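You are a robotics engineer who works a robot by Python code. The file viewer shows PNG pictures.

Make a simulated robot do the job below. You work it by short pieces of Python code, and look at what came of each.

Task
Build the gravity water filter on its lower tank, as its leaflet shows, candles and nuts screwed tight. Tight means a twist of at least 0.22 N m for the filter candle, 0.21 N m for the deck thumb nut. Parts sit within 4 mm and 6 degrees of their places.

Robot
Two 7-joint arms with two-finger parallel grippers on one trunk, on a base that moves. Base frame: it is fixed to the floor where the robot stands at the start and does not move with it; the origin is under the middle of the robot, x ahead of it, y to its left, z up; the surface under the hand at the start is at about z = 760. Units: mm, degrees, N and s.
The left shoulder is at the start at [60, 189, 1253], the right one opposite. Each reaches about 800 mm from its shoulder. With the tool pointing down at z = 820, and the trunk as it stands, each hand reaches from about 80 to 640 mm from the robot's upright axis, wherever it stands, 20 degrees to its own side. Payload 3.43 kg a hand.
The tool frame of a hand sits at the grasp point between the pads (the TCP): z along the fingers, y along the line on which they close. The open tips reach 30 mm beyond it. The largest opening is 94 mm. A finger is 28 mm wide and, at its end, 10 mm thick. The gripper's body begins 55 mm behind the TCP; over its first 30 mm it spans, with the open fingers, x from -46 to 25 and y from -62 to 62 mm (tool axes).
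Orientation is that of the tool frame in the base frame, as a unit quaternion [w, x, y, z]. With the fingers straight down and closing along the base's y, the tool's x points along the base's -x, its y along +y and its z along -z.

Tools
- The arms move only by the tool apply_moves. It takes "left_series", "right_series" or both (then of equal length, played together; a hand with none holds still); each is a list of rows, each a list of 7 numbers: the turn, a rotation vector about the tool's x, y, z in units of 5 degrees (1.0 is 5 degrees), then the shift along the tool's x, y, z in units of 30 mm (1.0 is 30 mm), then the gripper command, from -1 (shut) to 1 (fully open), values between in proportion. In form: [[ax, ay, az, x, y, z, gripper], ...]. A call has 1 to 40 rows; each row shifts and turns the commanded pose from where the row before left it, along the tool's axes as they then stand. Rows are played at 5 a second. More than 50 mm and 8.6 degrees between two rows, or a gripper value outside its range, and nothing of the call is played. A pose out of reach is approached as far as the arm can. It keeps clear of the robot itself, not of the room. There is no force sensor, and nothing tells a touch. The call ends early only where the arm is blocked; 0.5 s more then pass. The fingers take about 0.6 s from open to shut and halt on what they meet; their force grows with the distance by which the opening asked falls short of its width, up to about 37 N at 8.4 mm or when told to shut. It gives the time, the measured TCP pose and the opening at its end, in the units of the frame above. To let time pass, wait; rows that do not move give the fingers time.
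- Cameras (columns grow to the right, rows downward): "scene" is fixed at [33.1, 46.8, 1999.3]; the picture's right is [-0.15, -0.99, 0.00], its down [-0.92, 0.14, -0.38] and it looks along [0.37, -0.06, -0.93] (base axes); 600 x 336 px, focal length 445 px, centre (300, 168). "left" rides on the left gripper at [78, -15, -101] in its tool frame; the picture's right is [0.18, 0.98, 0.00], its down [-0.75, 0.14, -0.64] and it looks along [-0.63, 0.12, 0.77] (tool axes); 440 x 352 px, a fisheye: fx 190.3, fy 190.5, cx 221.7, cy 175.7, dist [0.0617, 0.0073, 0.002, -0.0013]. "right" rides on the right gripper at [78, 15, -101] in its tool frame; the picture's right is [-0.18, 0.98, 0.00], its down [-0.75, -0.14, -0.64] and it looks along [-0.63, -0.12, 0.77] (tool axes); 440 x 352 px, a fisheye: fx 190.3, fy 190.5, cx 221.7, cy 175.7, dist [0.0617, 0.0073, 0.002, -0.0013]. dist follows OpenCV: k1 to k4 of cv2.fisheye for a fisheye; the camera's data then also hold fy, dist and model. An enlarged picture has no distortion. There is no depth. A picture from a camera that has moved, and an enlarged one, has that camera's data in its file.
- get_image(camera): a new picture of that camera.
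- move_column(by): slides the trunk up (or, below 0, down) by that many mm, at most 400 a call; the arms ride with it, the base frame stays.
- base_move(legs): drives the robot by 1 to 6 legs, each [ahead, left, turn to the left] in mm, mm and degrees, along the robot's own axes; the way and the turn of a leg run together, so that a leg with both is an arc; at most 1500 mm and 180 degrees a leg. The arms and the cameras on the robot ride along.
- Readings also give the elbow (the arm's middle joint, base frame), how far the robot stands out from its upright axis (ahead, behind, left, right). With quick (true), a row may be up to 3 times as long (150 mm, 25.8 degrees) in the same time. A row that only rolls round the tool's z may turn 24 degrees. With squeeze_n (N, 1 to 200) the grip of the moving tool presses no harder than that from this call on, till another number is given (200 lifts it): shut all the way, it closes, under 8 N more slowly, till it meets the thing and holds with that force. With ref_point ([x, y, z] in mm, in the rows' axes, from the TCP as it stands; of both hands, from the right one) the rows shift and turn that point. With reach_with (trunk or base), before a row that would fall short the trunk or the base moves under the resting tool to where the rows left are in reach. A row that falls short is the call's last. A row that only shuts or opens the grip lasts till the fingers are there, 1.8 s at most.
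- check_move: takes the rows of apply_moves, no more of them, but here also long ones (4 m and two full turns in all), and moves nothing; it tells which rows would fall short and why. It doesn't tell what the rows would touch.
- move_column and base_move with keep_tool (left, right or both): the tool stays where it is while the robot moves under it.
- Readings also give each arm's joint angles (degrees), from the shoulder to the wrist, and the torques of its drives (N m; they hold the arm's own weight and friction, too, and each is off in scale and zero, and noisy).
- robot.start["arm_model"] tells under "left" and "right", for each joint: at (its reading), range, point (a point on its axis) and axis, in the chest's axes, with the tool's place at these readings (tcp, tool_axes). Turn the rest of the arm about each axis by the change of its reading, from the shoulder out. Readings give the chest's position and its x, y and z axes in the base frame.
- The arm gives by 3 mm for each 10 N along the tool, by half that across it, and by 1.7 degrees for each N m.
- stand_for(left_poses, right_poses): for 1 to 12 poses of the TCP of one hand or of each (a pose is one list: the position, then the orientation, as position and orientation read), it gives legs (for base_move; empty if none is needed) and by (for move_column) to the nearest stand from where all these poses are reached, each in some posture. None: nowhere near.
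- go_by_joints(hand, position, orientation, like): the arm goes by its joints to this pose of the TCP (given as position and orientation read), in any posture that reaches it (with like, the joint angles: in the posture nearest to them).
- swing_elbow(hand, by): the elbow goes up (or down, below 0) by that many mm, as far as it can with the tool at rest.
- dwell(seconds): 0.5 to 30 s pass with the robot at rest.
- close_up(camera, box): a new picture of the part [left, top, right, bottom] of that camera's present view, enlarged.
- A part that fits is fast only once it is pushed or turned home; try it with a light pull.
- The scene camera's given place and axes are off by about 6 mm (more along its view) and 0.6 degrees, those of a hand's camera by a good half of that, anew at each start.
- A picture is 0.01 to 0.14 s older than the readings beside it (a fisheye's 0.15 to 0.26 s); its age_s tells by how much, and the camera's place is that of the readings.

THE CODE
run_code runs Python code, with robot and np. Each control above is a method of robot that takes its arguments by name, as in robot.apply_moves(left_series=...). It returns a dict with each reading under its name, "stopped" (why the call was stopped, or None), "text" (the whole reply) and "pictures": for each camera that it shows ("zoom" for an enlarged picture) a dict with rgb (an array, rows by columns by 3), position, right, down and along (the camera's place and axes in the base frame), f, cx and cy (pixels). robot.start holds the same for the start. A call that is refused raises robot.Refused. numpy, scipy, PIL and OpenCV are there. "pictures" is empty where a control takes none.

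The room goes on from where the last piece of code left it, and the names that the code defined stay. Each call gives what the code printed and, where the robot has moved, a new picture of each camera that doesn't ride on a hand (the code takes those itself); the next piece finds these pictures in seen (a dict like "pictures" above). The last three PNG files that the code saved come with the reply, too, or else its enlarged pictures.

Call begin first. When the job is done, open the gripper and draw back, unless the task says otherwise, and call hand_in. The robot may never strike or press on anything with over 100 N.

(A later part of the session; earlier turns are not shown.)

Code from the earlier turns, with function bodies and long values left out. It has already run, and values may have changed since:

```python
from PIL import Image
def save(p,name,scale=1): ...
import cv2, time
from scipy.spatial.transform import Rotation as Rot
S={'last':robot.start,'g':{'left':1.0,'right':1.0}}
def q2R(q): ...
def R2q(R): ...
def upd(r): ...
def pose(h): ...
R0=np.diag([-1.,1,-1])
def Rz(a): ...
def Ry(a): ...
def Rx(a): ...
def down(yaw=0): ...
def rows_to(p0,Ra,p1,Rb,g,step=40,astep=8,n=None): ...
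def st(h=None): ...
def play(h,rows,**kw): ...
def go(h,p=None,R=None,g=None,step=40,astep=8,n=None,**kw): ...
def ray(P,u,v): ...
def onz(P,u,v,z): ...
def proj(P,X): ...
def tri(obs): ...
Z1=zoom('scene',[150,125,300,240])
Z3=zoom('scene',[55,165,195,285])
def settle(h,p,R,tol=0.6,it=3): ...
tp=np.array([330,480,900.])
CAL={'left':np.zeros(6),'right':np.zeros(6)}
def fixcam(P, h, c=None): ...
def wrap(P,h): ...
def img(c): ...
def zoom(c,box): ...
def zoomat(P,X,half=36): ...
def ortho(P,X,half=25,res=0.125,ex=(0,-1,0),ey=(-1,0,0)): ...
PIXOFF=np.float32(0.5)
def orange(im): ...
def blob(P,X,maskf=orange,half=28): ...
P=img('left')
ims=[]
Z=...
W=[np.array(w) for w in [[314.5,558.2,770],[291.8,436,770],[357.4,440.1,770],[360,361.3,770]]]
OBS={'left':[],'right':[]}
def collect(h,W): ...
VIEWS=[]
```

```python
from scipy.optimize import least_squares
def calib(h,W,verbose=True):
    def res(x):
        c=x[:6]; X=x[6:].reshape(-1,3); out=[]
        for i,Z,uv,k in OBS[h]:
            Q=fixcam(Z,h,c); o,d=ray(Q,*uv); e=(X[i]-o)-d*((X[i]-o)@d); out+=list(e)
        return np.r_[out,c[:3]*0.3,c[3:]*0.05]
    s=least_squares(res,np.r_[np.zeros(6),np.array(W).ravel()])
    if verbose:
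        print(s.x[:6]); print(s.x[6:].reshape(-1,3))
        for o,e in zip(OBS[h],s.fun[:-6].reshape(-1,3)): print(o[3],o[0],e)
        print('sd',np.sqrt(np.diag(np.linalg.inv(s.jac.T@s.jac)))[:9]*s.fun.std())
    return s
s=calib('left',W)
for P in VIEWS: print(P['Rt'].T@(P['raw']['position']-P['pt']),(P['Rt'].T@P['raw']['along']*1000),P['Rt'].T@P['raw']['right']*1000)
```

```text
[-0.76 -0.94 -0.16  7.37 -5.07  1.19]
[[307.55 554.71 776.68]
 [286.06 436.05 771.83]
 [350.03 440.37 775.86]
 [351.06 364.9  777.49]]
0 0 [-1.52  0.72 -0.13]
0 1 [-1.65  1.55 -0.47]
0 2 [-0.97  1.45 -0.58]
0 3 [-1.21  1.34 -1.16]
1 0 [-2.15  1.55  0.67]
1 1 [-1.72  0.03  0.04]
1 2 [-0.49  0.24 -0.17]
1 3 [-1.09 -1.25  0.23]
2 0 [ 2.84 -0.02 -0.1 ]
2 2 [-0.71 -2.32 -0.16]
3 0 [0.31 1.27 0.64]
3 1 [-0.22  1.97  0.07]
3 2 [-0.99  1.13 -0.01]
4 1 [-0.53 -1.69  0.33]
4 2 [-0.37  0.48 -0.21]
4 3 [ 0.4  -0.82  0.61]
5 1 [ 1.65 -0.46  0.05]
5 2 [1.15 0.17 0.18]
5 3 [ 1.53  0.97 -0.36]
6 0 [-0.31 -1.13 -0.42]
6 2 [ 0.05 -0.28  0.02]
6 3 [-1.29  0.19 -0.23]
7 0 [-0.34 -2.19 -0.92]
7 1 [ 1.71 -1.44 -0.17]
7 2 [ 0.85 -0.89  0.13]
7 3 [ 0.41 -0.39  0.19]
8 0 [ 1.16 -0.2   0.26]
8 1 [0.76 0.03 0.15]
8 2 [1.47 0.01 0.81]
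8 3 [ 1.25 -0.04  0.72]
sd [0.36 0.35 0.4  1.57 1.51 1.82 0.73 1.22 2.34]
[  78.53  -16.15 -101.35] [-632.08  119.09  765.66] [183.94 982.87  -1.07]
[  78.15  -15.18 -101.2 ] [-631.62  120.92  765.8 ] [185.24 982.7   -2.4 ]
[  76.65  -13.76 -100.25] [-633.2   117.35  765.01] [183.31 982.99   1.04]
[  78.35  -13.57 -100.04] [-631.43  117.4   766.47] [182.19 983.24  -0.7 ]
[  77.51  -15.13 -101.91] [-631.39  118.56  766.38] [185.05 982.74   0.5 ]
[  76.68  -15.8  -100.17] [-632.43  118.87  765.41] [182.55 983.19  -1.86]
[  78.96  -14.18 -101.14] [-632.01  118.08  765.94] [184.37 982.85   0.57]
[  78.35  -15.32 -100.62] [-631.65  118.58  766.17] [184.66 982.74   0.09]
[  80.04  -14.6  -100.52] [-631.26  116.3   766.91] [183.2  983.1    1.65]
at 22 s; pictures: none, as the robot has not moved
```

```python
def rep(tag):
    P=img('left'); Z=zoomat(P,[355.7,442.2,770]); Z2=zoomat(P,[313,561,770])
    b=blob(Z,[355.7,442.2,770]); 
    print(tag,P['pt'],'cam',P['raw']['position'],'rel',P['Rt'].T@(P['raw']['position']-P['pt']),'w',b[0][:2],'px',proj(P,b[0])[0],S['last']['left_joint angles'],S['last']['chest position'])
for i in range(3):
    upd(robot.dwell(seconds=0.5)); rep('dwell')
for i in range(4):
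    play('left',[[0,0,0,0,0,0,1]]); rep('zero')
for i in range(4):
    play('left',[[0,0,0,0,1/30,0,1]]); rep('y+1')
for i in range(4):
    play('left',[[0,0,0,0,-1/30,0,1]]); rep('y-1')
```

```text
dwell [352.6 468.9 881.5] cam [253.4 454.4 963.3] rel [  79.97  -14.5  -100.68] w [355.11 442.78] px [201.92  92.05] [48.4, 41.4, 51.2, 70.4, 45.4, 12.8, -92.4] [1.6, 0.5, 1251.6]
dwell [352.7 468.8 881.4] cam [253.6 454.3 963.2] rel [  80.08  -14.69 -100.47] w [355.2  442.82] px [202.09  92.05] [48.4, 41.4, 51.2, 70.4, 45.3, 12.8, -92.4] [1.7, 0.5, 1251.6]
dwell [352.7 468.8 881.4] cam [253.6 454.4 963.2] rel [  80.08  -14.59 -100.47] w [355.14 442.96] px [202.13  92.01] [48.4, 41.4, 51.2, 70.4, 45.3, 12.8, -92.4] [1.7, 0.6, 1251.6]
zero [352.7 468.8 881.4] cam [253.6 454.3 963.2] rel [  80.08  -14.69 -100.47] w [355.18 442.86] px [202.12  92.04] [48.4, 41.4, 51.2, 70.4, 45.3, 12.8, -92.4] [1.7, 0.6, 1251.6]
zero [352.7 468.8 881.4] cam [253.6 454.4 963.2] rel [  80.08  -14.59 -100.47] w [355.14 442.97] px [202.14  92.01] [48.4, 41.4, 51.2, 70.4, 45.3, 12.8, -92.3] [1.7, 0.6, 1251.6]
zero [352.7 468.9 881.4] cam [253.6 454.4 963.2] rel [  80.08  -14.69 -100.47] w [355.14 442.95] px [202.12  92.01] [48.4, 41.4, 51.2, 70.4, 45.3, 12.8, -92.4] [1.7, 0.6, 1251.6]
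zero [352.7 468.8 881.4] cam [253.6 454.4 963.2] rel [  80.08  -14.59 -100.47] w [355.23 442.93] px [202.09  92.07] [48.4, 41.4, 51.2, 70.4, 45.3, 12.8, -92.4] [1.7, 0.5, 1251.6]
y+1 [350.3 469.3 880.2] cam [253.8 453.9 961.6] rel [ 77.62 -15.59 -99.54] w [354.49 442.24] px [202.13  91.99] [48.6, 41.8, 51.0, 70.2, 45.1, 13.0, -92.3] [1.7, 0.5, 1251.6]
y+1 [350.4 469.4 880.3] cam [253.8 453.9 961.7] rel [ 77.72 -15.69 -99.56] w [355.52 440.8 ] px [200.65  92.52] [48.6, 41.7, 51.0, 70.2, 45.1, 12.9, -92.3] [1.7, 0.6, 1251.6]
y+1 [351.9 470.6 880.1] cam [254.1 457.3 963.8] rel [  78.41  -13.5  -102.06] w [356.72 443.59] px [200.25  91.87] [48.6, 41.7, 50.8, 70.4, 44.9, 13.0, -92.1] [1.7, 0.6, 1251.6]
y+1 [352.1 471.  880.3] cam [254.4 457.7 964. ] rel [  78.31  -13.5  -102.04] w [356.48 443.72] px [200.11  91.38] [48.7, 41.8, 50.5, 70.4, 44.7, 13.1, -91.9] [1.7, 0.5, 1251.6]
y-1 [352.1 471.8 880.2] cam [254.2 456.7 962.2] rel [  78.86  -15.29 -100.41] w [355.64 442.63] px [199.61  91.72] [48.7, 41.8, 50.5, 70.4, 44.7, 13.1, -92.0] [1.7, 0.6, 1251.6]
y-1 [353.2 470.8 879.5] cam [254.2 456.1 963.2] rel [  79.56  -15.07 -102.3 ] w [356.01 441.37] px [199.58  91.71] [48.5, 41.9, 50.6, 70.3, 44.8, 13.0, -92.0] [1.7, 0.6, 1251.6]
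y-1 [351.4 468.8 880.5] cam [254.2 454.9 963.6] rel [  77.92  -14.09 -101.38] w [356.17 441.24] px [200.29  91.98] [48.5, 41.5, 51.3, 70.2, 45.3, 12.8, -92.4] [1.7, 0.5, 1251.6]
y-1 [351.  468.4 880.7] cam [253.8 454.4 963.8] rel [  77.95  -14.19 -101.35] w [355.94 441.92] px [201.42  92.22] [48.5, 41.3, 51.5, 70.3, 45.4, 12.8, -92.5] [1.8, 0.6, 1251.6]
at 28 s; pictures: scene, 133_zoom.png, 136_zoom.png, 137_zoom.png
```

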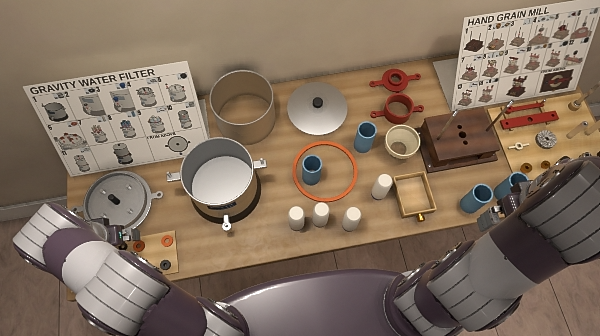

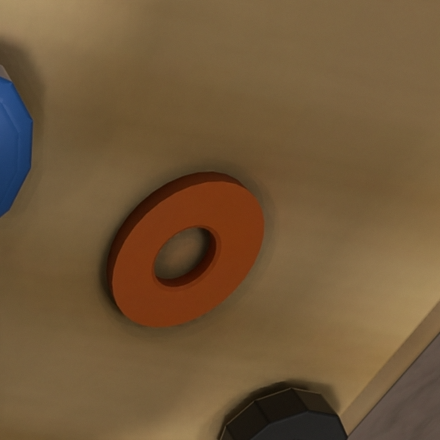

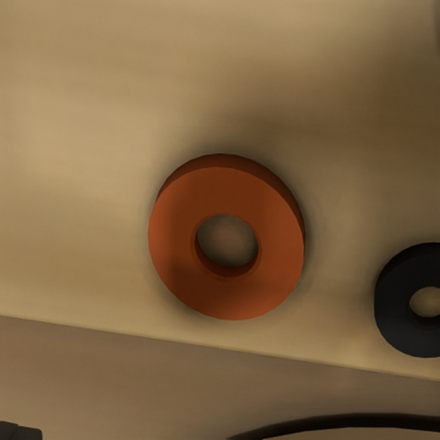

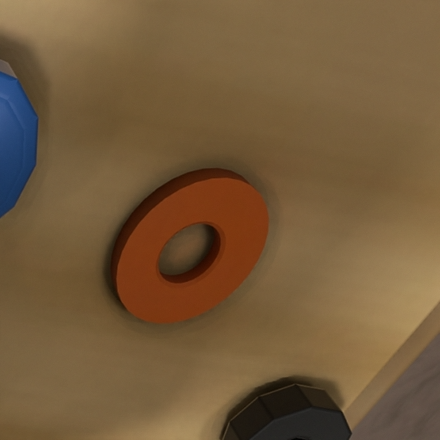

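```python
from scipy.ndimage import gaussian_filter1d, map_coordinates
def sample(P,pts):
    uv=proj(P,pts.reshape(-1,3))-0.5
    im=P['rgb'].astype(float)
    out=np.stack([map_coordinates(im[...,k],[uv[:,1],uv[:,0]],order=1,mode='nearest') for k in range(3)],-1)
    H,Wd=im.shape[:2]; ok=(uv[:,0]>1)&(uv[:,0]<Wd-2)&(uv[:,1]>1)&(uv[:,1]<H-2)
    return out.reshape(pts.shape),ok.reshape(pts.shape[:-1])
def fitcirc(xy,r=None,fs=0.15):
    c0=xy.mean(0) if len(xy) else None
    A=np.c_[2*xy,np.ones(len(xy))]; sol=np.linalg.lstsq(A,(xy**2).sum(1),rcond=None)[0]
    x0=[sol[0],sol[1],np.sqrt(sol[2]+sol[0]**2+sol[1]**2)]
    f=lambda x:np.hypot(*(xy-x[:2]).T)-(x[2] if r is None else r)
    s=least_squares(f,x0,loss='soft_l1',f_scale=fs); s=least_squares(f,s.x,loss='cauchy',f_scale=fs)
    return s.x,f(s.x)
def edges(P,X,r0,r1,angs=None,first=True,frac=0.45,dr=0.05,sm=0.12,minc=12,sign=0):
    angs=np.arange(0,360,4) if angs is None else np.asarray(angs)
    a=np.radians(angs); rs=np.arange(r0,r1,dr if r1>r0 else -dr)
    D=np.c_[np.cos(a),np.sin(a),0*a]
    pts=np.array(X,float)+D[:,None,:]*rs[None,:,None]
    col,ok=sample(P,pts); g=gaussian_filter1d(col,sm/dr,axis=1,order=1,mode='nearest')/dr
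    m=np.linalg.norm(g,axis=2) if sign==0 else np.maximum(0,sign*g.sum(2))/1.7
    out=[]
    for i in range(len(a)):
        if not ok[i].all(): continue
        mm=m[i]
        if mm.max()<minc: continue
        pk=[j for j in range(2,len(mm)-2) if mm[j]>=mm[j-1] and mm[j]>mm[j+1] and mm[j]>=(frac if first else 0.999)*mm.max()]
        if pk: out.append(pts[i,pk[0]])
    return np.array(out)
def circ(P,X,r0,r1,r=None,**kw):
    E=edges(P,X,r0,r1,**kw); x,e=fitcirc(E[:,:2],r)
    inl=np.abs(e)<0.35
    return np.array([x[0],x[1],X[2]]),x[2],E[inl],inl.mean()
EO={'left':[],'right':[]}
for i,Z,uv,k in OBS['left']:
    X=onz(Z,*uv,772); C,r,E,fr=circ(Z,X,12.5,20); C,r,E,fr=circ(Z,C,r-2,r+2)
    EO['left'].append((i,Z,proj(Z,E),k)); print(k,i,C,round(r,2),round(fr,2))
def viewpose(P,h,c,dv):
    # camera pose from the mean of both noisy readings, a mount correction c and a per-view nudge dv
    raw=P['raw']; Rt=P['Rt']
    Q=fixcam(P,h,c); Q['position']=Q['position']+0.5*(P['pt']+Rt@MOUNT[h]-raw['position'])+dv[3:]
    dR=Rot.from_rotvec(np.radians(dv[:3])).as_matrix()
    for k in ('right','down','along'): Q[k]=dR@Q[k]
    return Q
MOUNT={'left':np.array([78.,-15,-101]),'right':np.array([78.,15,-101])}
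def onzv(P,uv,z):
    d=((uv[:,0]-P['cx'])/P['f'])[:,None]*P['right']+((uv[:,1]-P['cy'])/P['f'])[:,None]*P['down']+P['along']
    return P['position']+d*((z-P['position'][2])/d[:,2])[:,None]
def calib2(h,W,fixW=False,z0=775,r0=16):
    ks=sorted(set(o[3] for o in EO[h])); nW=len(W)
    def res(x):
        c=x[:6]; z,r=x[6:8]; X=x[8:8+2*nW].reshape(-1,2); dv=x[8+2*nW:].reshape(-1,6); out=[]
        for i,Z,uv,k in EO[h]:
            Q=viewpose(Z,h,c,dv[ks.index(k)]); E=onzv(Q,uv,z)
            out.append((np.hypot(*(E[:,:2]-X[i]).T)-r)/0.3)
        out+= [c[:3]/0.4,c[3:]/3.5,(dv[:,:3]/0.1).ravel(),(dv[:,3:]/0.65).ravel()]
        if fixW: out+=[(X-np.array(W)[:,:2]).ravel()/1.5,[(z-z0)/1.5,(r-r0)/0.03]]
        return np.concatenate(out)
    s=least_squares(res,np.r_[np.zeros(6),z0,r0,np.array(W)[:,:2].ravel(),np.zeros(6*len(ks))])
    sd=np.sqrt(np.diag(np.linalg.inv(s.jac.T@s.jac)))
    print('c',s.x[:6],'sd',sd[:6]); print('z,r',s.x[6:8],sd[6:8]); print(s.x[8:8+2*nW].reshape(-1,2)); print(s.x[8+2*nW:].reshape(-1,6)); print('rms',s.fun.std()*0.3)
    return s
s=calib2('left',W)
```

```text
0 0 [314.46 557.92 772.  ] 16.15 1.0
0 1 [291.75 436.01 772.  ] 16.16 1.0
0 2 [357.55 439.99 772.  ] 16.19 1.0
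0 3 [360.3  361.04 772.  ] 16.21 1.0
1 0 [314.77 558.5  772.  ] 15.94 1.0
1 1 [292.   438.24 772.  ] 15.89 1.0
1 2 [356.68 442.03 772.  ] 15.91 1.0
1 3 [359.04 364.4  772.  ] 15.88 1.0
2 0 [305.59 563.2  772.  ] 16.09 1.0
2 2 [353.01 447.43 772.  ] 16.13 1.0
3 0 [305.01 559.99 772.  ] 16.08 1.0
3 1 [284.02 437.92 772.  ] 16.12 1.0
3 2 [349.49 443.03 772.  ] 16.13 1.0
4 1 [291.11 436.15 772.  ] 16.1 1.0
4 2 [356.7  437.44 772.  ] 16.1 1.0
4 3 [355.96 358.82 772.  ] 16.05 0.74
5 1 [286.39 432.61 772.  ] 16.13 1.0
5 2 [352.   435.02 772.  ] 16.14 1.0
5 3 [352.7  356.16 772.  ] 16.15 1.0
6 0 [310.6  559.32 772.  ] 16.14 1.0
6 2 [353.38 441.5  772.  ] 16.1 1.0
6 3 [356.01 362.76 772.  ] 16.11 1.0
7 0 [310.64 560.41 772.  ] 16.12 1.0
7 1 [287.44 438.96 772.  ] 16.03 1.0
7 2 [352.71 442.72 772.  ] 16.03 1.0
7 3 [354.81 364.47 772.  ] 15.97 1.0
8 0 [313.02 561.   772.  ] 16.27 1.0
8 1 [289.73 438.16 772.  ] 16.22 1.0
8 2 [355.85 442.11 772.  ] 16.25 0.99
8 3 [358.34 362.79 772.  ] 16.25 1.0
c [ 0.15 -0.03  0.37  3.75 -1.11 -3.05] sd [0.05 0.06 0.22 0.44 0.41 1.76]
z,r [776.6  16. ] [1.82 0.1 ]
[[309.91 557.23]
 [286.4  436.62]
 [351.53 440.05]
 [353.39 361.81]]
[[ 0.2   0.19 -0.14 -0.69  1.05 -0.27]
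 [-0.02  0.07  0.04 -1.63 -0.01  2.72]
 [ 0.25  0.1  -2.14  0.58 -1.58 -0.29]
 [ 0.03  0.03 -0.87  0.02  0.91 -0.57]
 [-0.15  0.22  1.98 -1.12 -0.59  0.83]
 [ 0.05  0.07  1.12  0.85 -0.53 -0.41]
 [ 0.07 -0.12 -0.1   0.91  0.62 -0.57]
 [-0.12 -0.11  0.12  0.51  0.04 -0.41]
 [-0.04  0.03  0.02  0.58  0.09 -1.02]]
rms 0.21025996556118595
at 28 s; pictures: none, as the robot has not moved
```

```python
CMD={h:pose(h) for h in ('left','right')}
ERR={'left':[],'right':[]}
def integrate(p,R,rows):
    p=p.copy();R=R.copy()
    for r in rows:
        p=p+R@np.array(r[3:6])*30; R=R@Rot.from_rotvec(np.radians(np.array(r[:3])*5)).as_matrix()
    return p,R
def err(h):
    p,R=pose(h); return np.r_[p-CMD[h][0],np.degrees(Rot.from_matrix(R@CMD[h][1].T).as_rotvec())]
def play(h,rows,**kw):
    r=None
    for i in range(0,len(rows),40):
        r=upd(robot.apply_moves(**{h+'_series':rows[i:i+40]},**kw))
        S['g'][h]=rows[min(i+39,len(rows)-1)][6]
        CMD[h]=integrate(*CMD[h],rows[i:i+40])
        if r['stopped']:
            print('STOPPED',r['stopped']); CMD[h]=pose(h); raise RuntimeError('stopped: '+r['text'])
    ERR[h].append(err(h))
    return r
def go(h,p=None,R=None,g=None,step=40,astep=8,n=None,**kw):
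    p0,Ra=CMD[h]
    p=p0 if p is None else np.array(p,float); R=Ra if R is None else R
    g=S['g'][h] if g is None else g
    return play(h,rows_to(p0,Ra,p,R,g,step,astep,n),**kw)
def rest(t=0.5): return upd(robot.dwell(seconds=t))
EO={'left':[],'right':[]}; VIEWS=[]
def collect(h,W,z=775):
    rest(); P=img(h); out=[]
    for i,w in enumerate(W):
        u,v=proj(P,w)[0]
        if not(30<u<410 and 22<v<215): out.append(None); continue
        dist=np.linalg.norm(w-P['position'])
        Z=zoomat(P,w,half=max(36,190*30/dist)); b=blob(Z,w)
        if b is None or b[2]<0.985 or not 29<b[1]<37: out.append('bad'); continue
        C,r,E,fr=circ(Z,b[0],12.5,20); C,r,E,fr=circ(Z,C,r-2,r+2)
        if fr<0.9: out.append('bad2'); continue
        EO[h].append((i,Z,proj(Z,E),len(VIEWS))); out.append(np.round(np.r_[C[:2],r],1).tolist())
    VIEWS.append(P); print(err(h),out)
W=[np.array(w) for w in [[310,557,775],[286.4,436.6,775],[351.5,440,775],[353.4,361.8,775]]]
for p,yaw,tilt in [([380,470,850],0,0),([350,520,850],50,0),([330,520,900],85,0),([340,470,880],25,0),([360,430,870],-45,0),([330,440,900],-85,0),([400,470,960],0,0),([370,470,880],0,25),([350,470,880],0,-12),([380,470,870],-15,0)]:
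    go('left',p,Rz(yaw)@Ry(tilt)@R0); collect('left',W)
s=calib2('left',W)
```

```text
[ 2.1  -0.3  -0.9   0.11 -0.11 -0.11] [[312.1, 557.0, 15.8], None, [354.3, 441.4, 15.9], [356.9, 363.9, 15.8]]
[ 1.1  -0.1  -1.5   0.15 -0.06 -0.2 ] [[308.6, 561.2, 16.0], None, [350.9, 444.5, 16.0], None]
[ 1.4   1.9  -0.4   0.4  -0.1  -0.27] [[306.5, 559.1, 15.9], [283.8, 439.1, 15.9], [348.3, 443.0, 15.9], None]
[ 1.3  -0.1  -1.1   0.22  0.05 -0.18] [[309.9, 559.6, 15.8], [287.6, 439.9, 15.8], [352.0, 443.9, 15.9], [354.6, 366.5, 15.9]]
[-0.9   0.5  -1.   -0.13 -0.32  0.08] [None, [289.8, 436.1, 16.0], [354.7, 440.1, 16.0], 'bad2']
[ 2.2  -0.7  -1.8   0.17 -0.15  0.03] [None, [287.5, 432.7, 15.9], [352.2, 436.8, 15.9], [354.9, 358.9, 15.9]]
[-0.8   0.4  -0.7   0.23 -0.   -0.23] [[311.8, 558.6, 16.0], None, [354.0, 441.9, 15.9], [356.4, 364.0, 16.0]]
[-0.    0.8  -0.7   0.16 -0.04  0.2 ] [[311.5, 557.0, 15.9], [289.1, 437.1, 15.9], [353.5, 441.0, 15.8], [356.1, 363.7, 15.8]]
[-1.3   0.3  -1.1  -0.01 -0.06  0.11] [[311.6, 557.7, 15.9], [289.0, 437.4, 15.9], [353.8, 441.4, 15.9], [356.3, 363.5, 15.9]]
[ 1.5   0.2  -1.4  -0.    0.   -0.06] [[312.9, 557.6, 16.0], [290.1, 437.1, 15.9], [355.0, 441.0, 15.9], [357.4, 363.1, 15.9]]
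c [ 0.02  0.03  0.3   3.24 -1.66  1.22] sd [0.05 0.06 0.2  0.43 0.39 1.53]
z,r [773.32  15.93] [1.56 0.09]
[[309.14 556.66]
 [285.92 436.37]
 [350.73 440.02]
 [352.87 362.17]]
[[ 0.06  0.06 -0.07 -0.69  0.01  0.82]
 [-0.01 -0.   -0.03  0.12 -0.04 -0.65]
 [-0.03 -0.03  0.12  0.03  0.18 -0.55]
 [ 0.05  0.04 -0.04 -0.24 -0.55  0.34]
 [-0.03 -0.03 -0.03  0.35 -0.57 -0.3 ]
 [ 0.04 -0.01 -0.05  0.15  0.42  0.47]
 [-0.01 -0.    0.05  0.03 -0.28 -0.18]
 [-0.05 -0.04 -0.04  0.1   0.57 -0.47]
 [-0.01 -0.05  0.02  0.58  0.4   0.29]
 [-0.07  0.01  0.06 -0.44 -0.14  0.23]]
rms 0.048265145960597035
at 49 s; pictures: scene, 199_zoom.png, 200_zoom.png, 201_zoom.png
```

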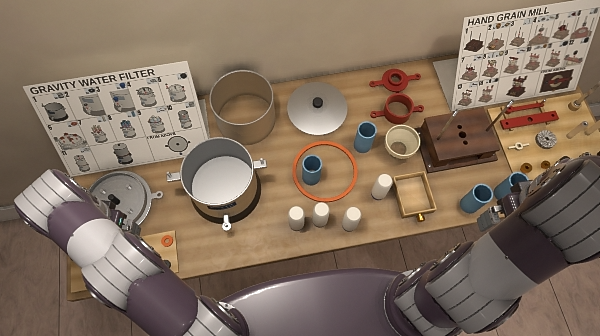

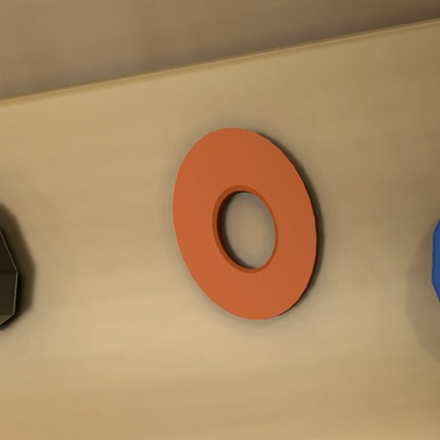

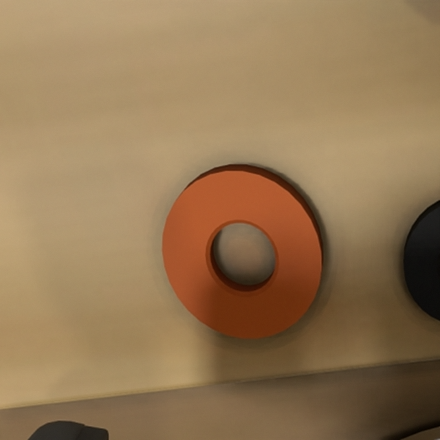

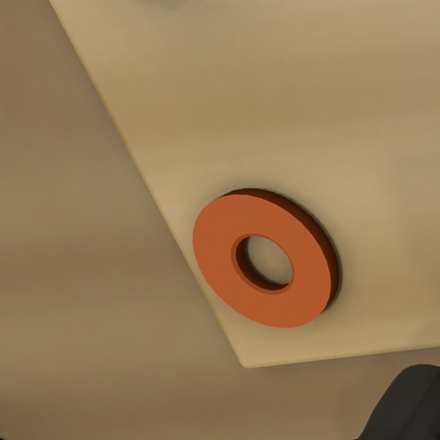

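```python
CAL['left']=s.x[:6].copy(); WZ,WR=s.x[6:8]; W=[np.r_[w,WZ] for w in s.x[8:16].reshape(-1,2)]
def wrap(P,h):
    P=dict(P)
    if h=='scene': return P
    P['pt'],P['Rt']=pose(h); P['h']=h
    P['raw']={k:np.array(P[k],float) for k in ('position','right','down','along')}
    Q=viewpose(P,h,CAL[h],np.zeros(6))
    Q['tcp']=Q['position']-Q['Rt']@(MOUNT[h]+CAL[h][3:])
    return Q
def toolcam(P):
    # the same picture with its camera given in tool axes (fixed mount)
    h=P['h']; Q=dict(P); dR=Rot.from_rotvec(np.radians(CAL[h][:3])).as_matrix()
    Q['position']=MOUNT[h]+CAL[h][3:]
    for k in ('right','down','along'): Q[k]=dR@AX[h][k]
    return Q
AX={'left':{k:np.mean([P['Rt'].T@P['raw'][k] for P in VIEWS],0) for k in ('right','down','along')}}
print(AX, np.mean([P['Rt'].T@(P['raw']['position']-P['pt']) for P in VIEWS],0))
go('left',[370,480,880],down(0),g=-0.95); go('left',n=3); rest(); F0=zoom('left',[180,100,260,180]); save(F0,'a.png',2); st('left')
go('left',g=0,n=3); rest(); F1=zoom('left',[160,90,280,210]); save(F1,'b.png',2); st('left')
go('left',g=1,n=3); rest(); F2=zoom('left',[130,100,210,180]); F3=zoom('left',[250,120,330,200]); Image.fromarray(np.hstack([F2['rgb'],F3['rgb']])).resize((1760,880)).save('c.png'); st('left')
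```

```text
{'left': {'right': array([0.18, 0.98, 0.  ]), 'down': array([-0.75,  0.14, -0.64]), 'along': array([-0.63,  0.12,  0.77])}} [  78.43  -15.1  -101.44]
left t 51.7 p [369.6 479.4 880.5] yaw -0.2 z [0.0, 0.002, -1.0] w 1.8 j [43.1, 65.5, 9.0, 87.4, -0.2, 18.0, -43.2] tq [-0.02, -18.38, -5.87, -2.66, -0.01, 0.0, -0.06] stop None
left t 53.2 p [371.2 479.2 879.9] yaw -0.2 z [-0.002, 0.002, -1.0] w 47.4 j [43.1, 65.6, 8.9, 87.2, -0.3, 18.3, -43.1] tq [0.02, -18.42, -5.93, -2.73, 0.01, 0.01, -0.05] stop None
left t 54.7 p [370.8 479.1 879.9] yaw 0.2 z [0.002, 0.0, -1.0] w 93.9 j [43.2, 65.5, 9.0, 87.4, 0.3, 18.0, -43.3] tq [0.01, -18.37, -5.9, -2.68, 0.0, 0.01, -0.06] stop None
at 55 s; pictures: scene, a.png, b.png, c.png
```

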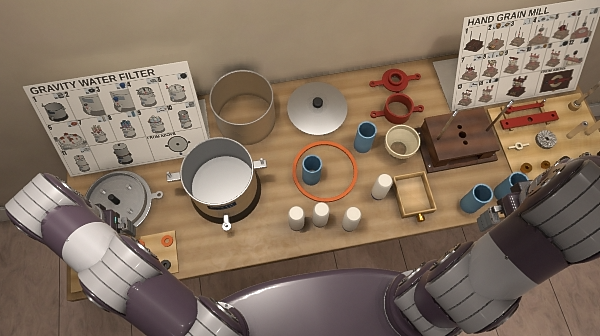

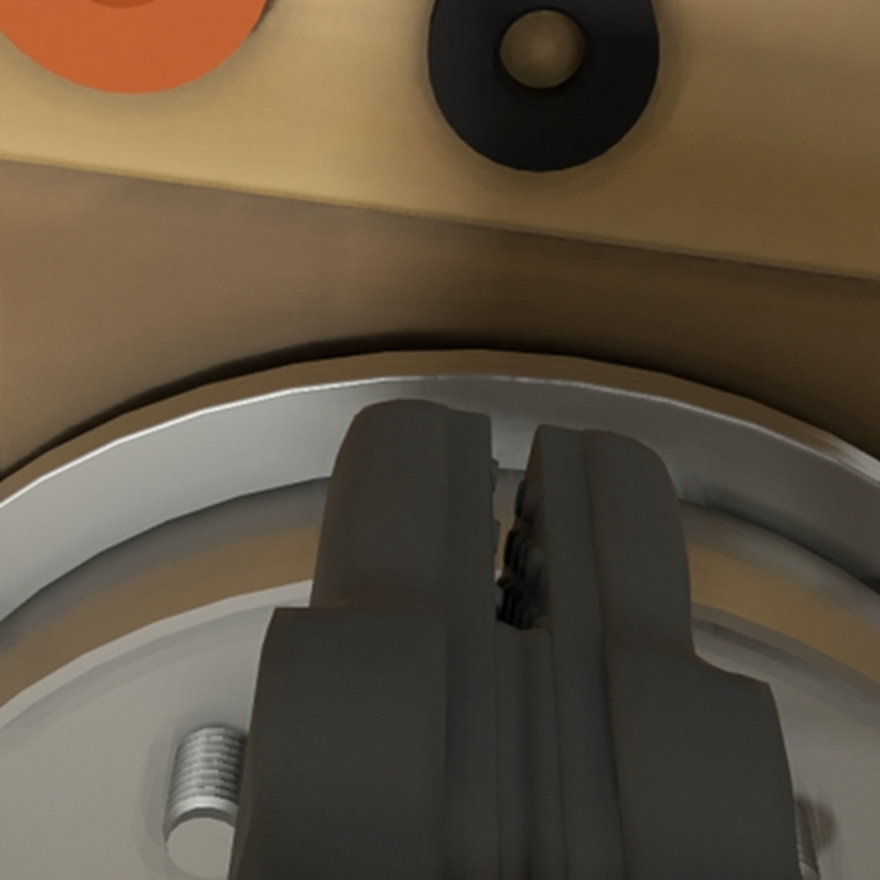

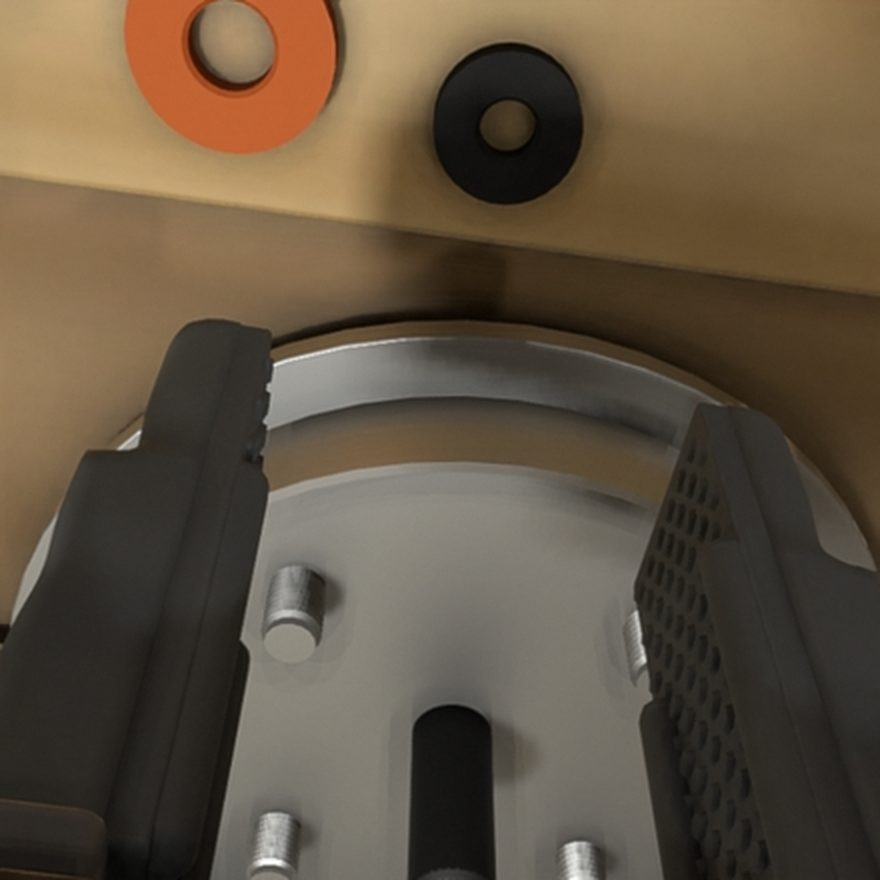

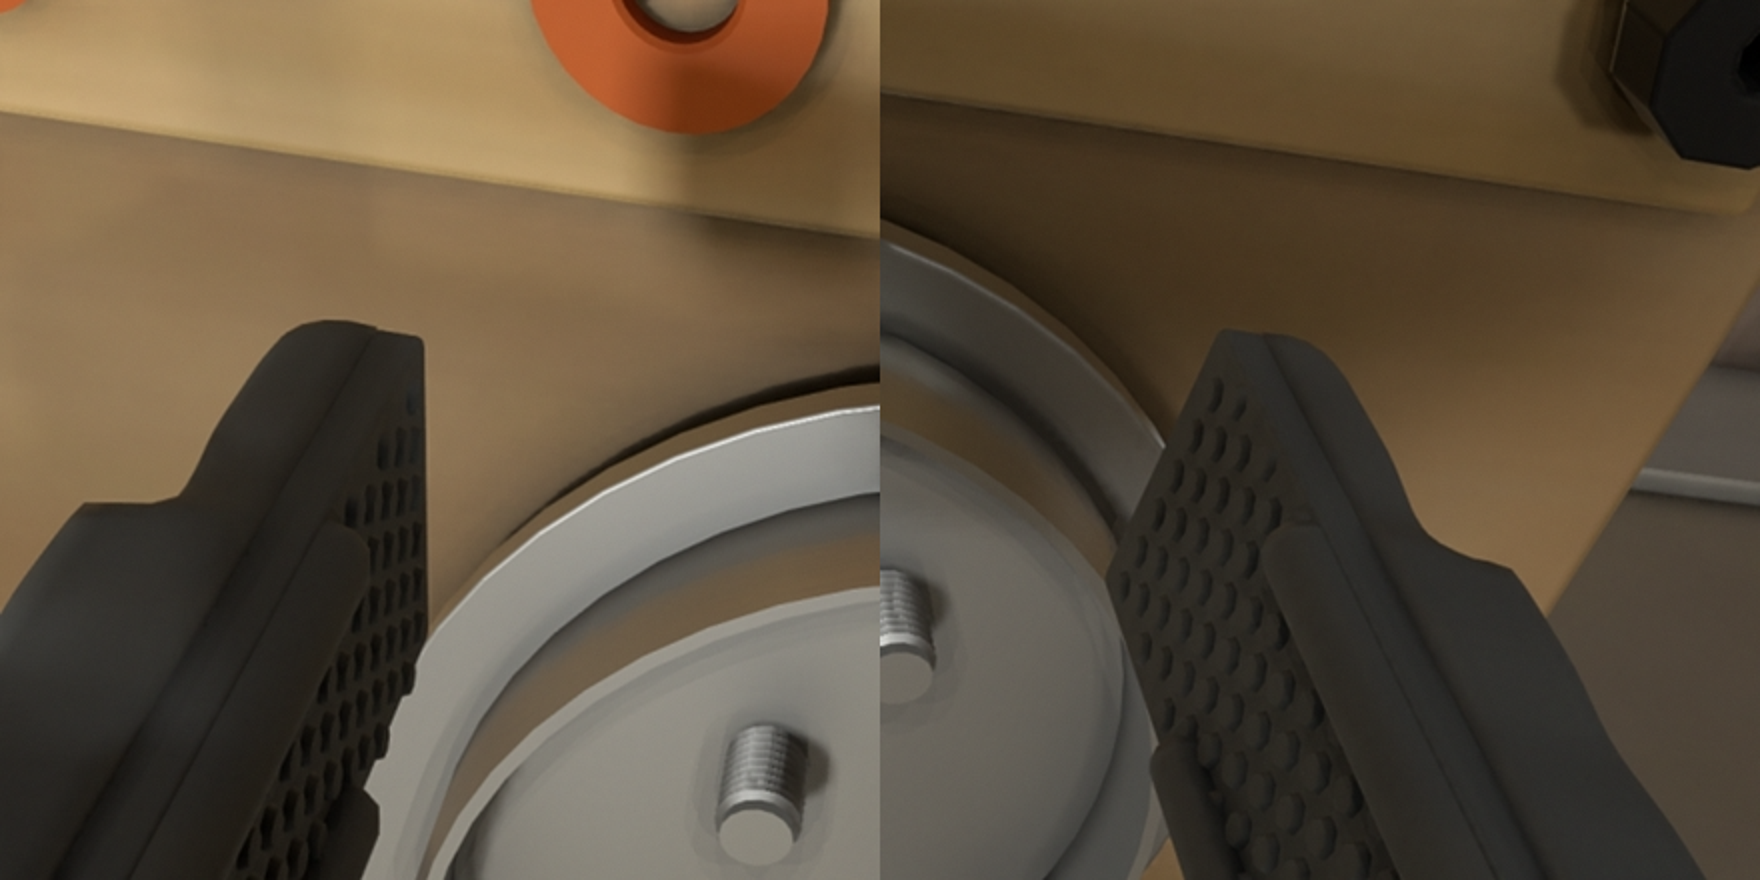

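```python
def shifted(P,dy):
    Q=toolcam(P); Q['position']=Q['position']-np.array([0,dy,0]); return Q
print('L near',tri([(shifted(F0,-1.1),245,208),(shifted(F1,-23.6),135.5,165.5),(shifted(F2,-47),211,169)]))
print('R near',tri([(shifted(F0,1.1),269,213.5),(shifted(F1,23.6),349,202),(shifted(F3,47),171.5,165)]))
print('R far',tri([(shifted(F1,23.6),317.5,297.5),(shifted(F3,47),112.5,287.5)]))
def orthos(L,half=25,name='a.png',res=None,marks=None):
    ims=[]
    for P,X in L:
        r=res or half/250; im,_=ortho(P,X,half,r); im=np.ascontiguousarray(im); n=im.shape[0]
        im=(255*(im/255.)**0.6).astype('uint8')
        cv2.line(im,(n//2-6,n//2),(n//2+6,n//2),(0,255,0),1); cv2.line(im,(n//2,n//2-6),(n//2,n//2+6),(0,255,0),1)
        ims.append(im)
    Image.fromarray(np.hstack(ims)).save(name)
off=W[2]-onz(Z3,339,226.5,WZ); print(off)
BW=onz(Z3,294,228.5,WZ)+off; KN=onz(Z3,279,287,790)+off; N1=onz(Z3,160.5,255.5,785)+off; N2=onz(Z3,412,279,785)+off
print(BW,KN,N1,N2)
P=img('left'); A={}
for n,X in dict(BW=BW,KN=KN,N1=N1,N2=N2).items(): A[n]=[zoomat(P,X,40)]
orthos([(A[n][0],X) for n,X in dict(BW=BW,KN=KN,N1=N1,N2=N2).items()])
print(onz(Z1,302.5,291,840)+off,onz(Z1,133,140,930)+off,onz(Z1,407,100,930)+off)
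```

```text
L near (array([13.94, -1.17, 29.81]), [0.06, 0.1, 0.1])
R near (array([13.78,  0.29, 29.48]), [0.06, 0.1, 0.05])
R far (array([-15.93,   1.6 ,  32.65]), [0.65, 0.65])
[-10.98  -9.42   0.  ]
[355.35 484.13 773.32] [295.76 492.34 790.  ] [344.76 608.39 785.  ] [285.49 367.14 785.  ]
[356.11 187.48 840.  ] [489.18 312.02 930.  ] [491.35  68.12 930.  ]
at 55 s; pictures: a.png
```

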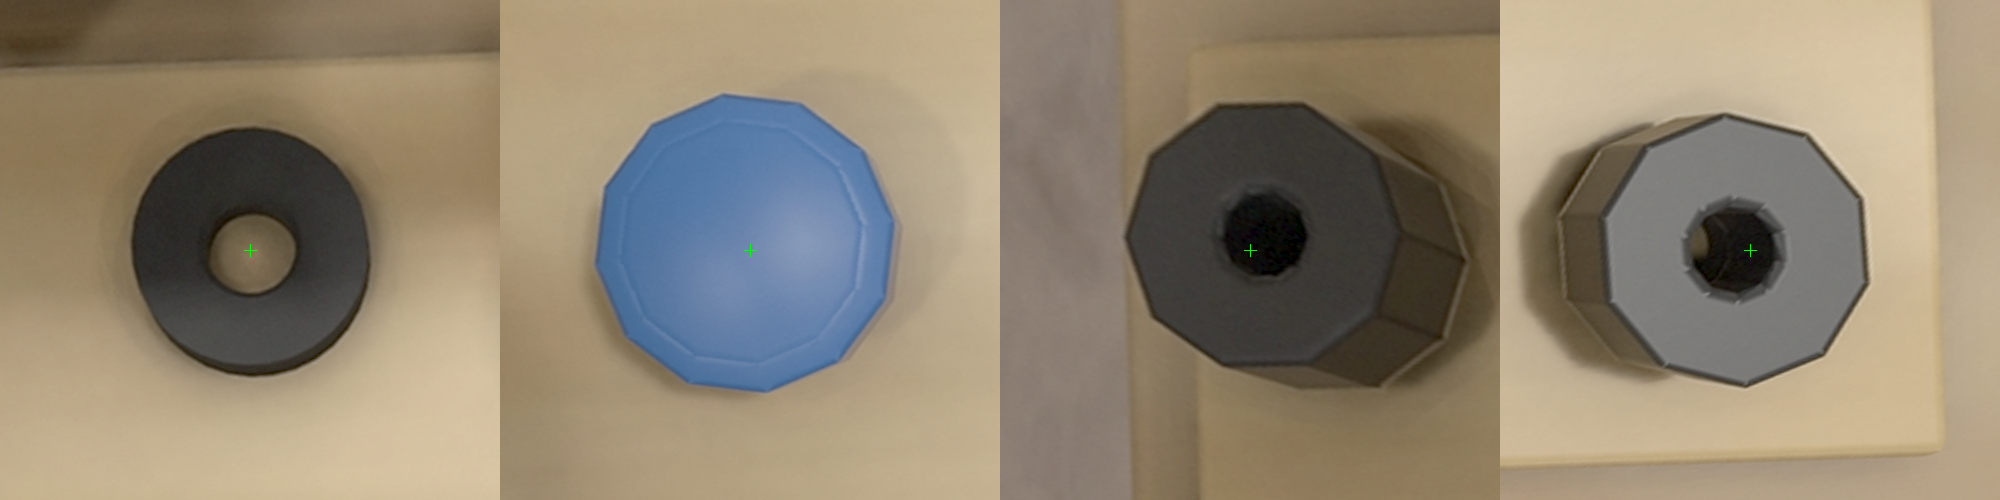

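```python
CAL['left'][3:]=[3.3,-1.3,1.5]
P=img('left')
go('left',[340,470,1000],down(0))
TAP=np.array([356,187.5,830.]); SL=np.array([489,312,930.]); SR=np.array([491,68,930.])
V=[]
for p,yaw,tilt in [([330,190,980],0,0),([350,300,1000],-50,-15),([380,100,1020],50,-15)]:
    go('left',p,Rz(yaw)@Ry(tilt)@R0); rest(); P=img('left'); V.append(dict(P=P,tap=zoomat(P,TAP),SL=zoomat(P,SL),SR=zoomat(P,SR))); print(err('left'))
Image.fromarray(np.hstack([v['P']['rgb'] for v in V])).save('a.png')
Image.fromarray(np.hstack([v['tap']['rgb'] for v in V])).resize((1980,660),Image.LANCZOS).save('b.png')
```

```text
[-0.5  -1.1  -0.7  -0.   -0.11  0.23]
[ 0.2  -0.9   0.2  -0.17  0.12 -0.01]
[ 1.    0.7   0.7   0.25 -0.12  0.29]
at 65 s; pictures: scene, a.png, b.png
```

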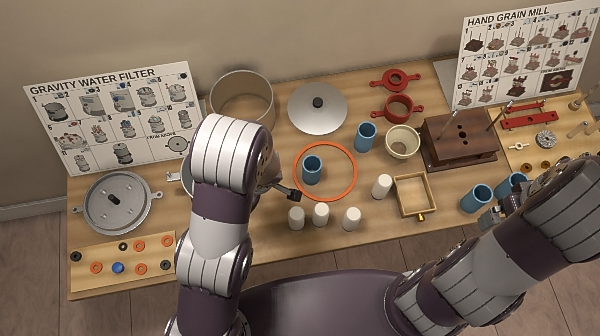

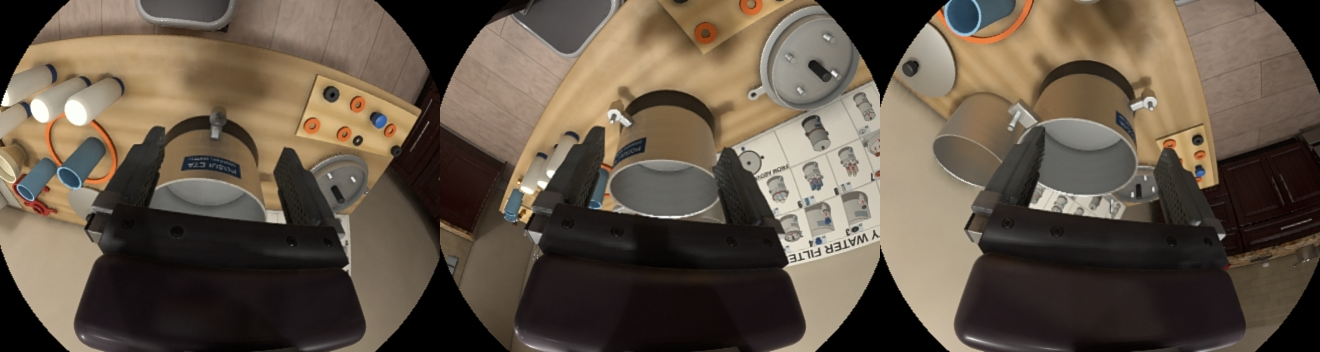

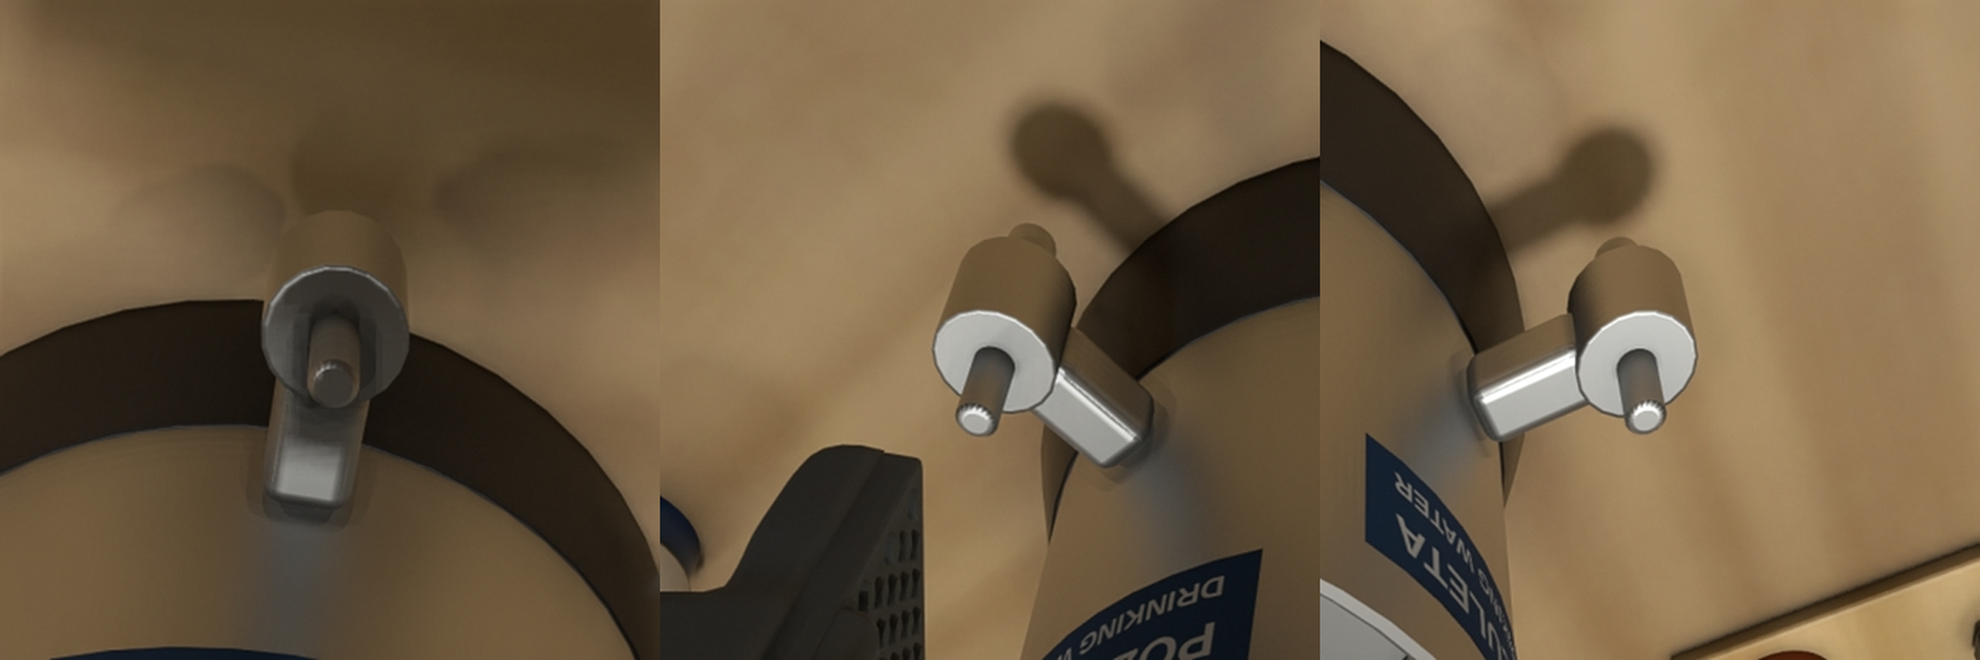

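```python
k=1.5
stem=tri([(V[0]['tap'],334/k,384/k),(V[1]['tap'],(974-660)/k,419/k),(V[2]['tap'],(1645-1320)/k,417/k)]); print(stem)
seat=tri([(V[0]['tap'],336/k,337/k),(V[1]['tap'],(996-660)/k,361/k),(V[2]['tap'],(1637-1320)/k,364/k)]); print(seat)
for v in V: print(circ(v['tap'],seat[0],9,14)[:2])
orthos([(v['tap'],stem[0]) for v in V],half=12.5,name='a.png')
Image.fromarray(np.hstack([V[2]['SR']['rgb'],V[1]['SL']['rgb'],V[0]['SL']['rgb']])).resize((1980,660),Image.LANCZOS).save('b.png')
Za=zoom('left',[80,80,280,240]); save(Za,'c.png',2)
```

```text
(array([352.57, 186.64, 851.46]), [0.36, 0.49, 0.42])
(array([352.7 , 186.85, 833.71]), [0.24, 0.12, 0.16])
(array([353.24, 187.44, 833.71]), np.float64(11.457285286615951))
(array([352.68, 186.24, 833.71]), np.float64(11.42406860119989))
(array([352.86, 186.81, 833.71]), np.float64(11.41631309968881))
at 65 s; pictures: a.png, b.png, c.png
```

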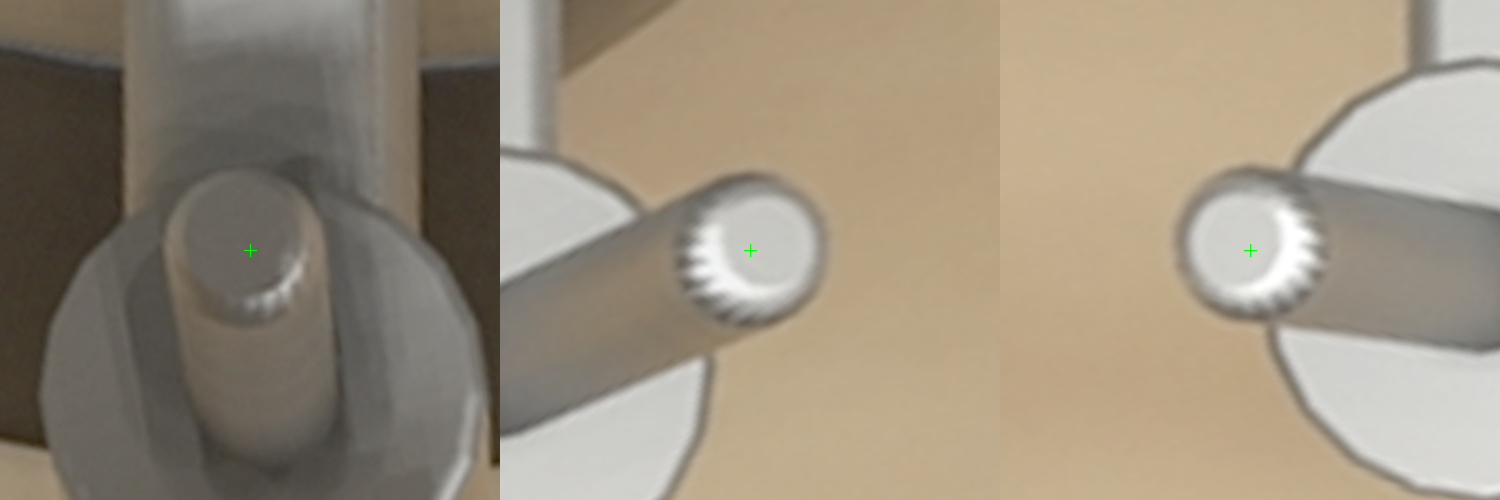

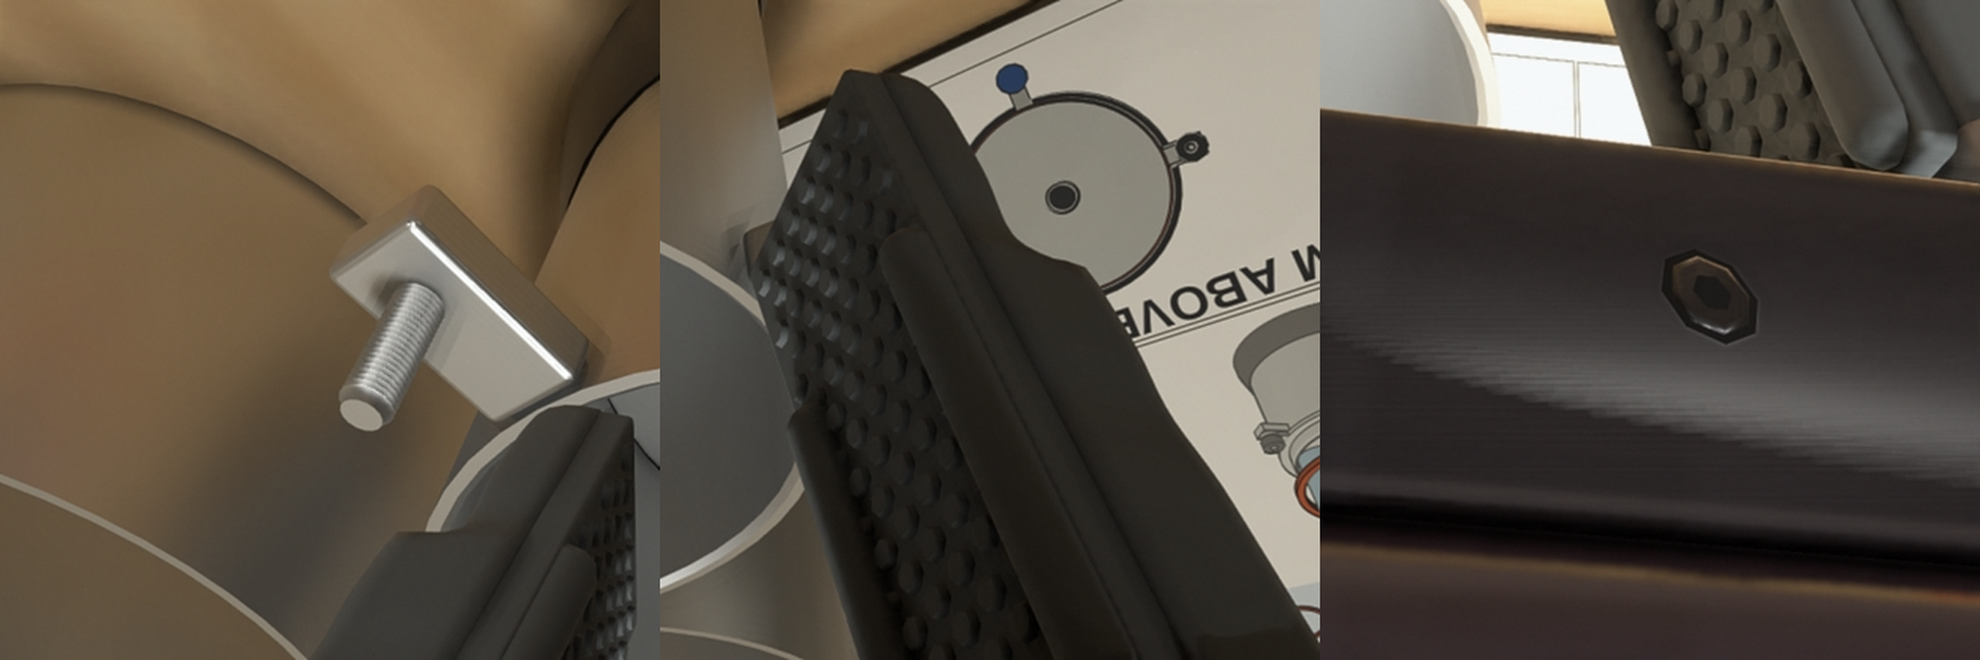

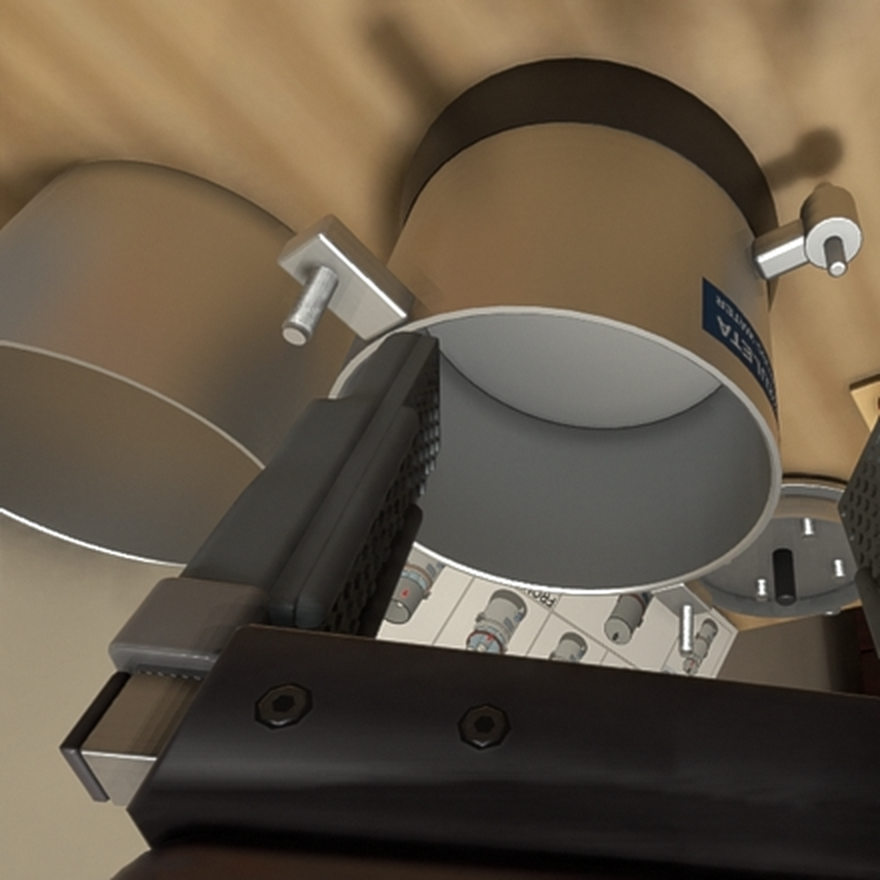

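```python
STEM=np.array([352.85,186.8,852.3]); SEATZ=833.7
V2=[]
for p,yaw,tilt in [([520,130,1060],20,10),([530,260,1060],-25,10),([480,190,1040],0,0)]:
    go('left',p,Rz(yaw)@Ry(tilt)@R0,g=-0.9); rest(); P=img('left'); V2.append(dict(P=P,SL=zoomat(P,SL),SR=zoomat(P,SR),all=zoomat(P,[487,188,915],110))); print(err('left'))
Image.fromarray(np.hstack([v['all']['rgb'] for v in V2])).resize((1980,660),Image.LANCZOS).save('a.png')
Image.fromarray(np.hstack([v['SL']['rgb'] for v in V2])).resize((1980,660),Image.LANCZOS).save('b.png')
Image.fromarray(np.hstack([v['SR']['rgb'] for v in V2])).resize((1980,660),Image.LANCZOS).save('c.png')
```

```text
[-87.2  -18.6  -26.3    9.29 -13.35  18.97]
[-134.6   -25.7    -7.1     9.43  -13.51   19.04]
[-103.5   -29.7   -25.5     9.47  -13.63   18.83]
at 71 s; pictures: scene, a.png, b.png, c.png
```

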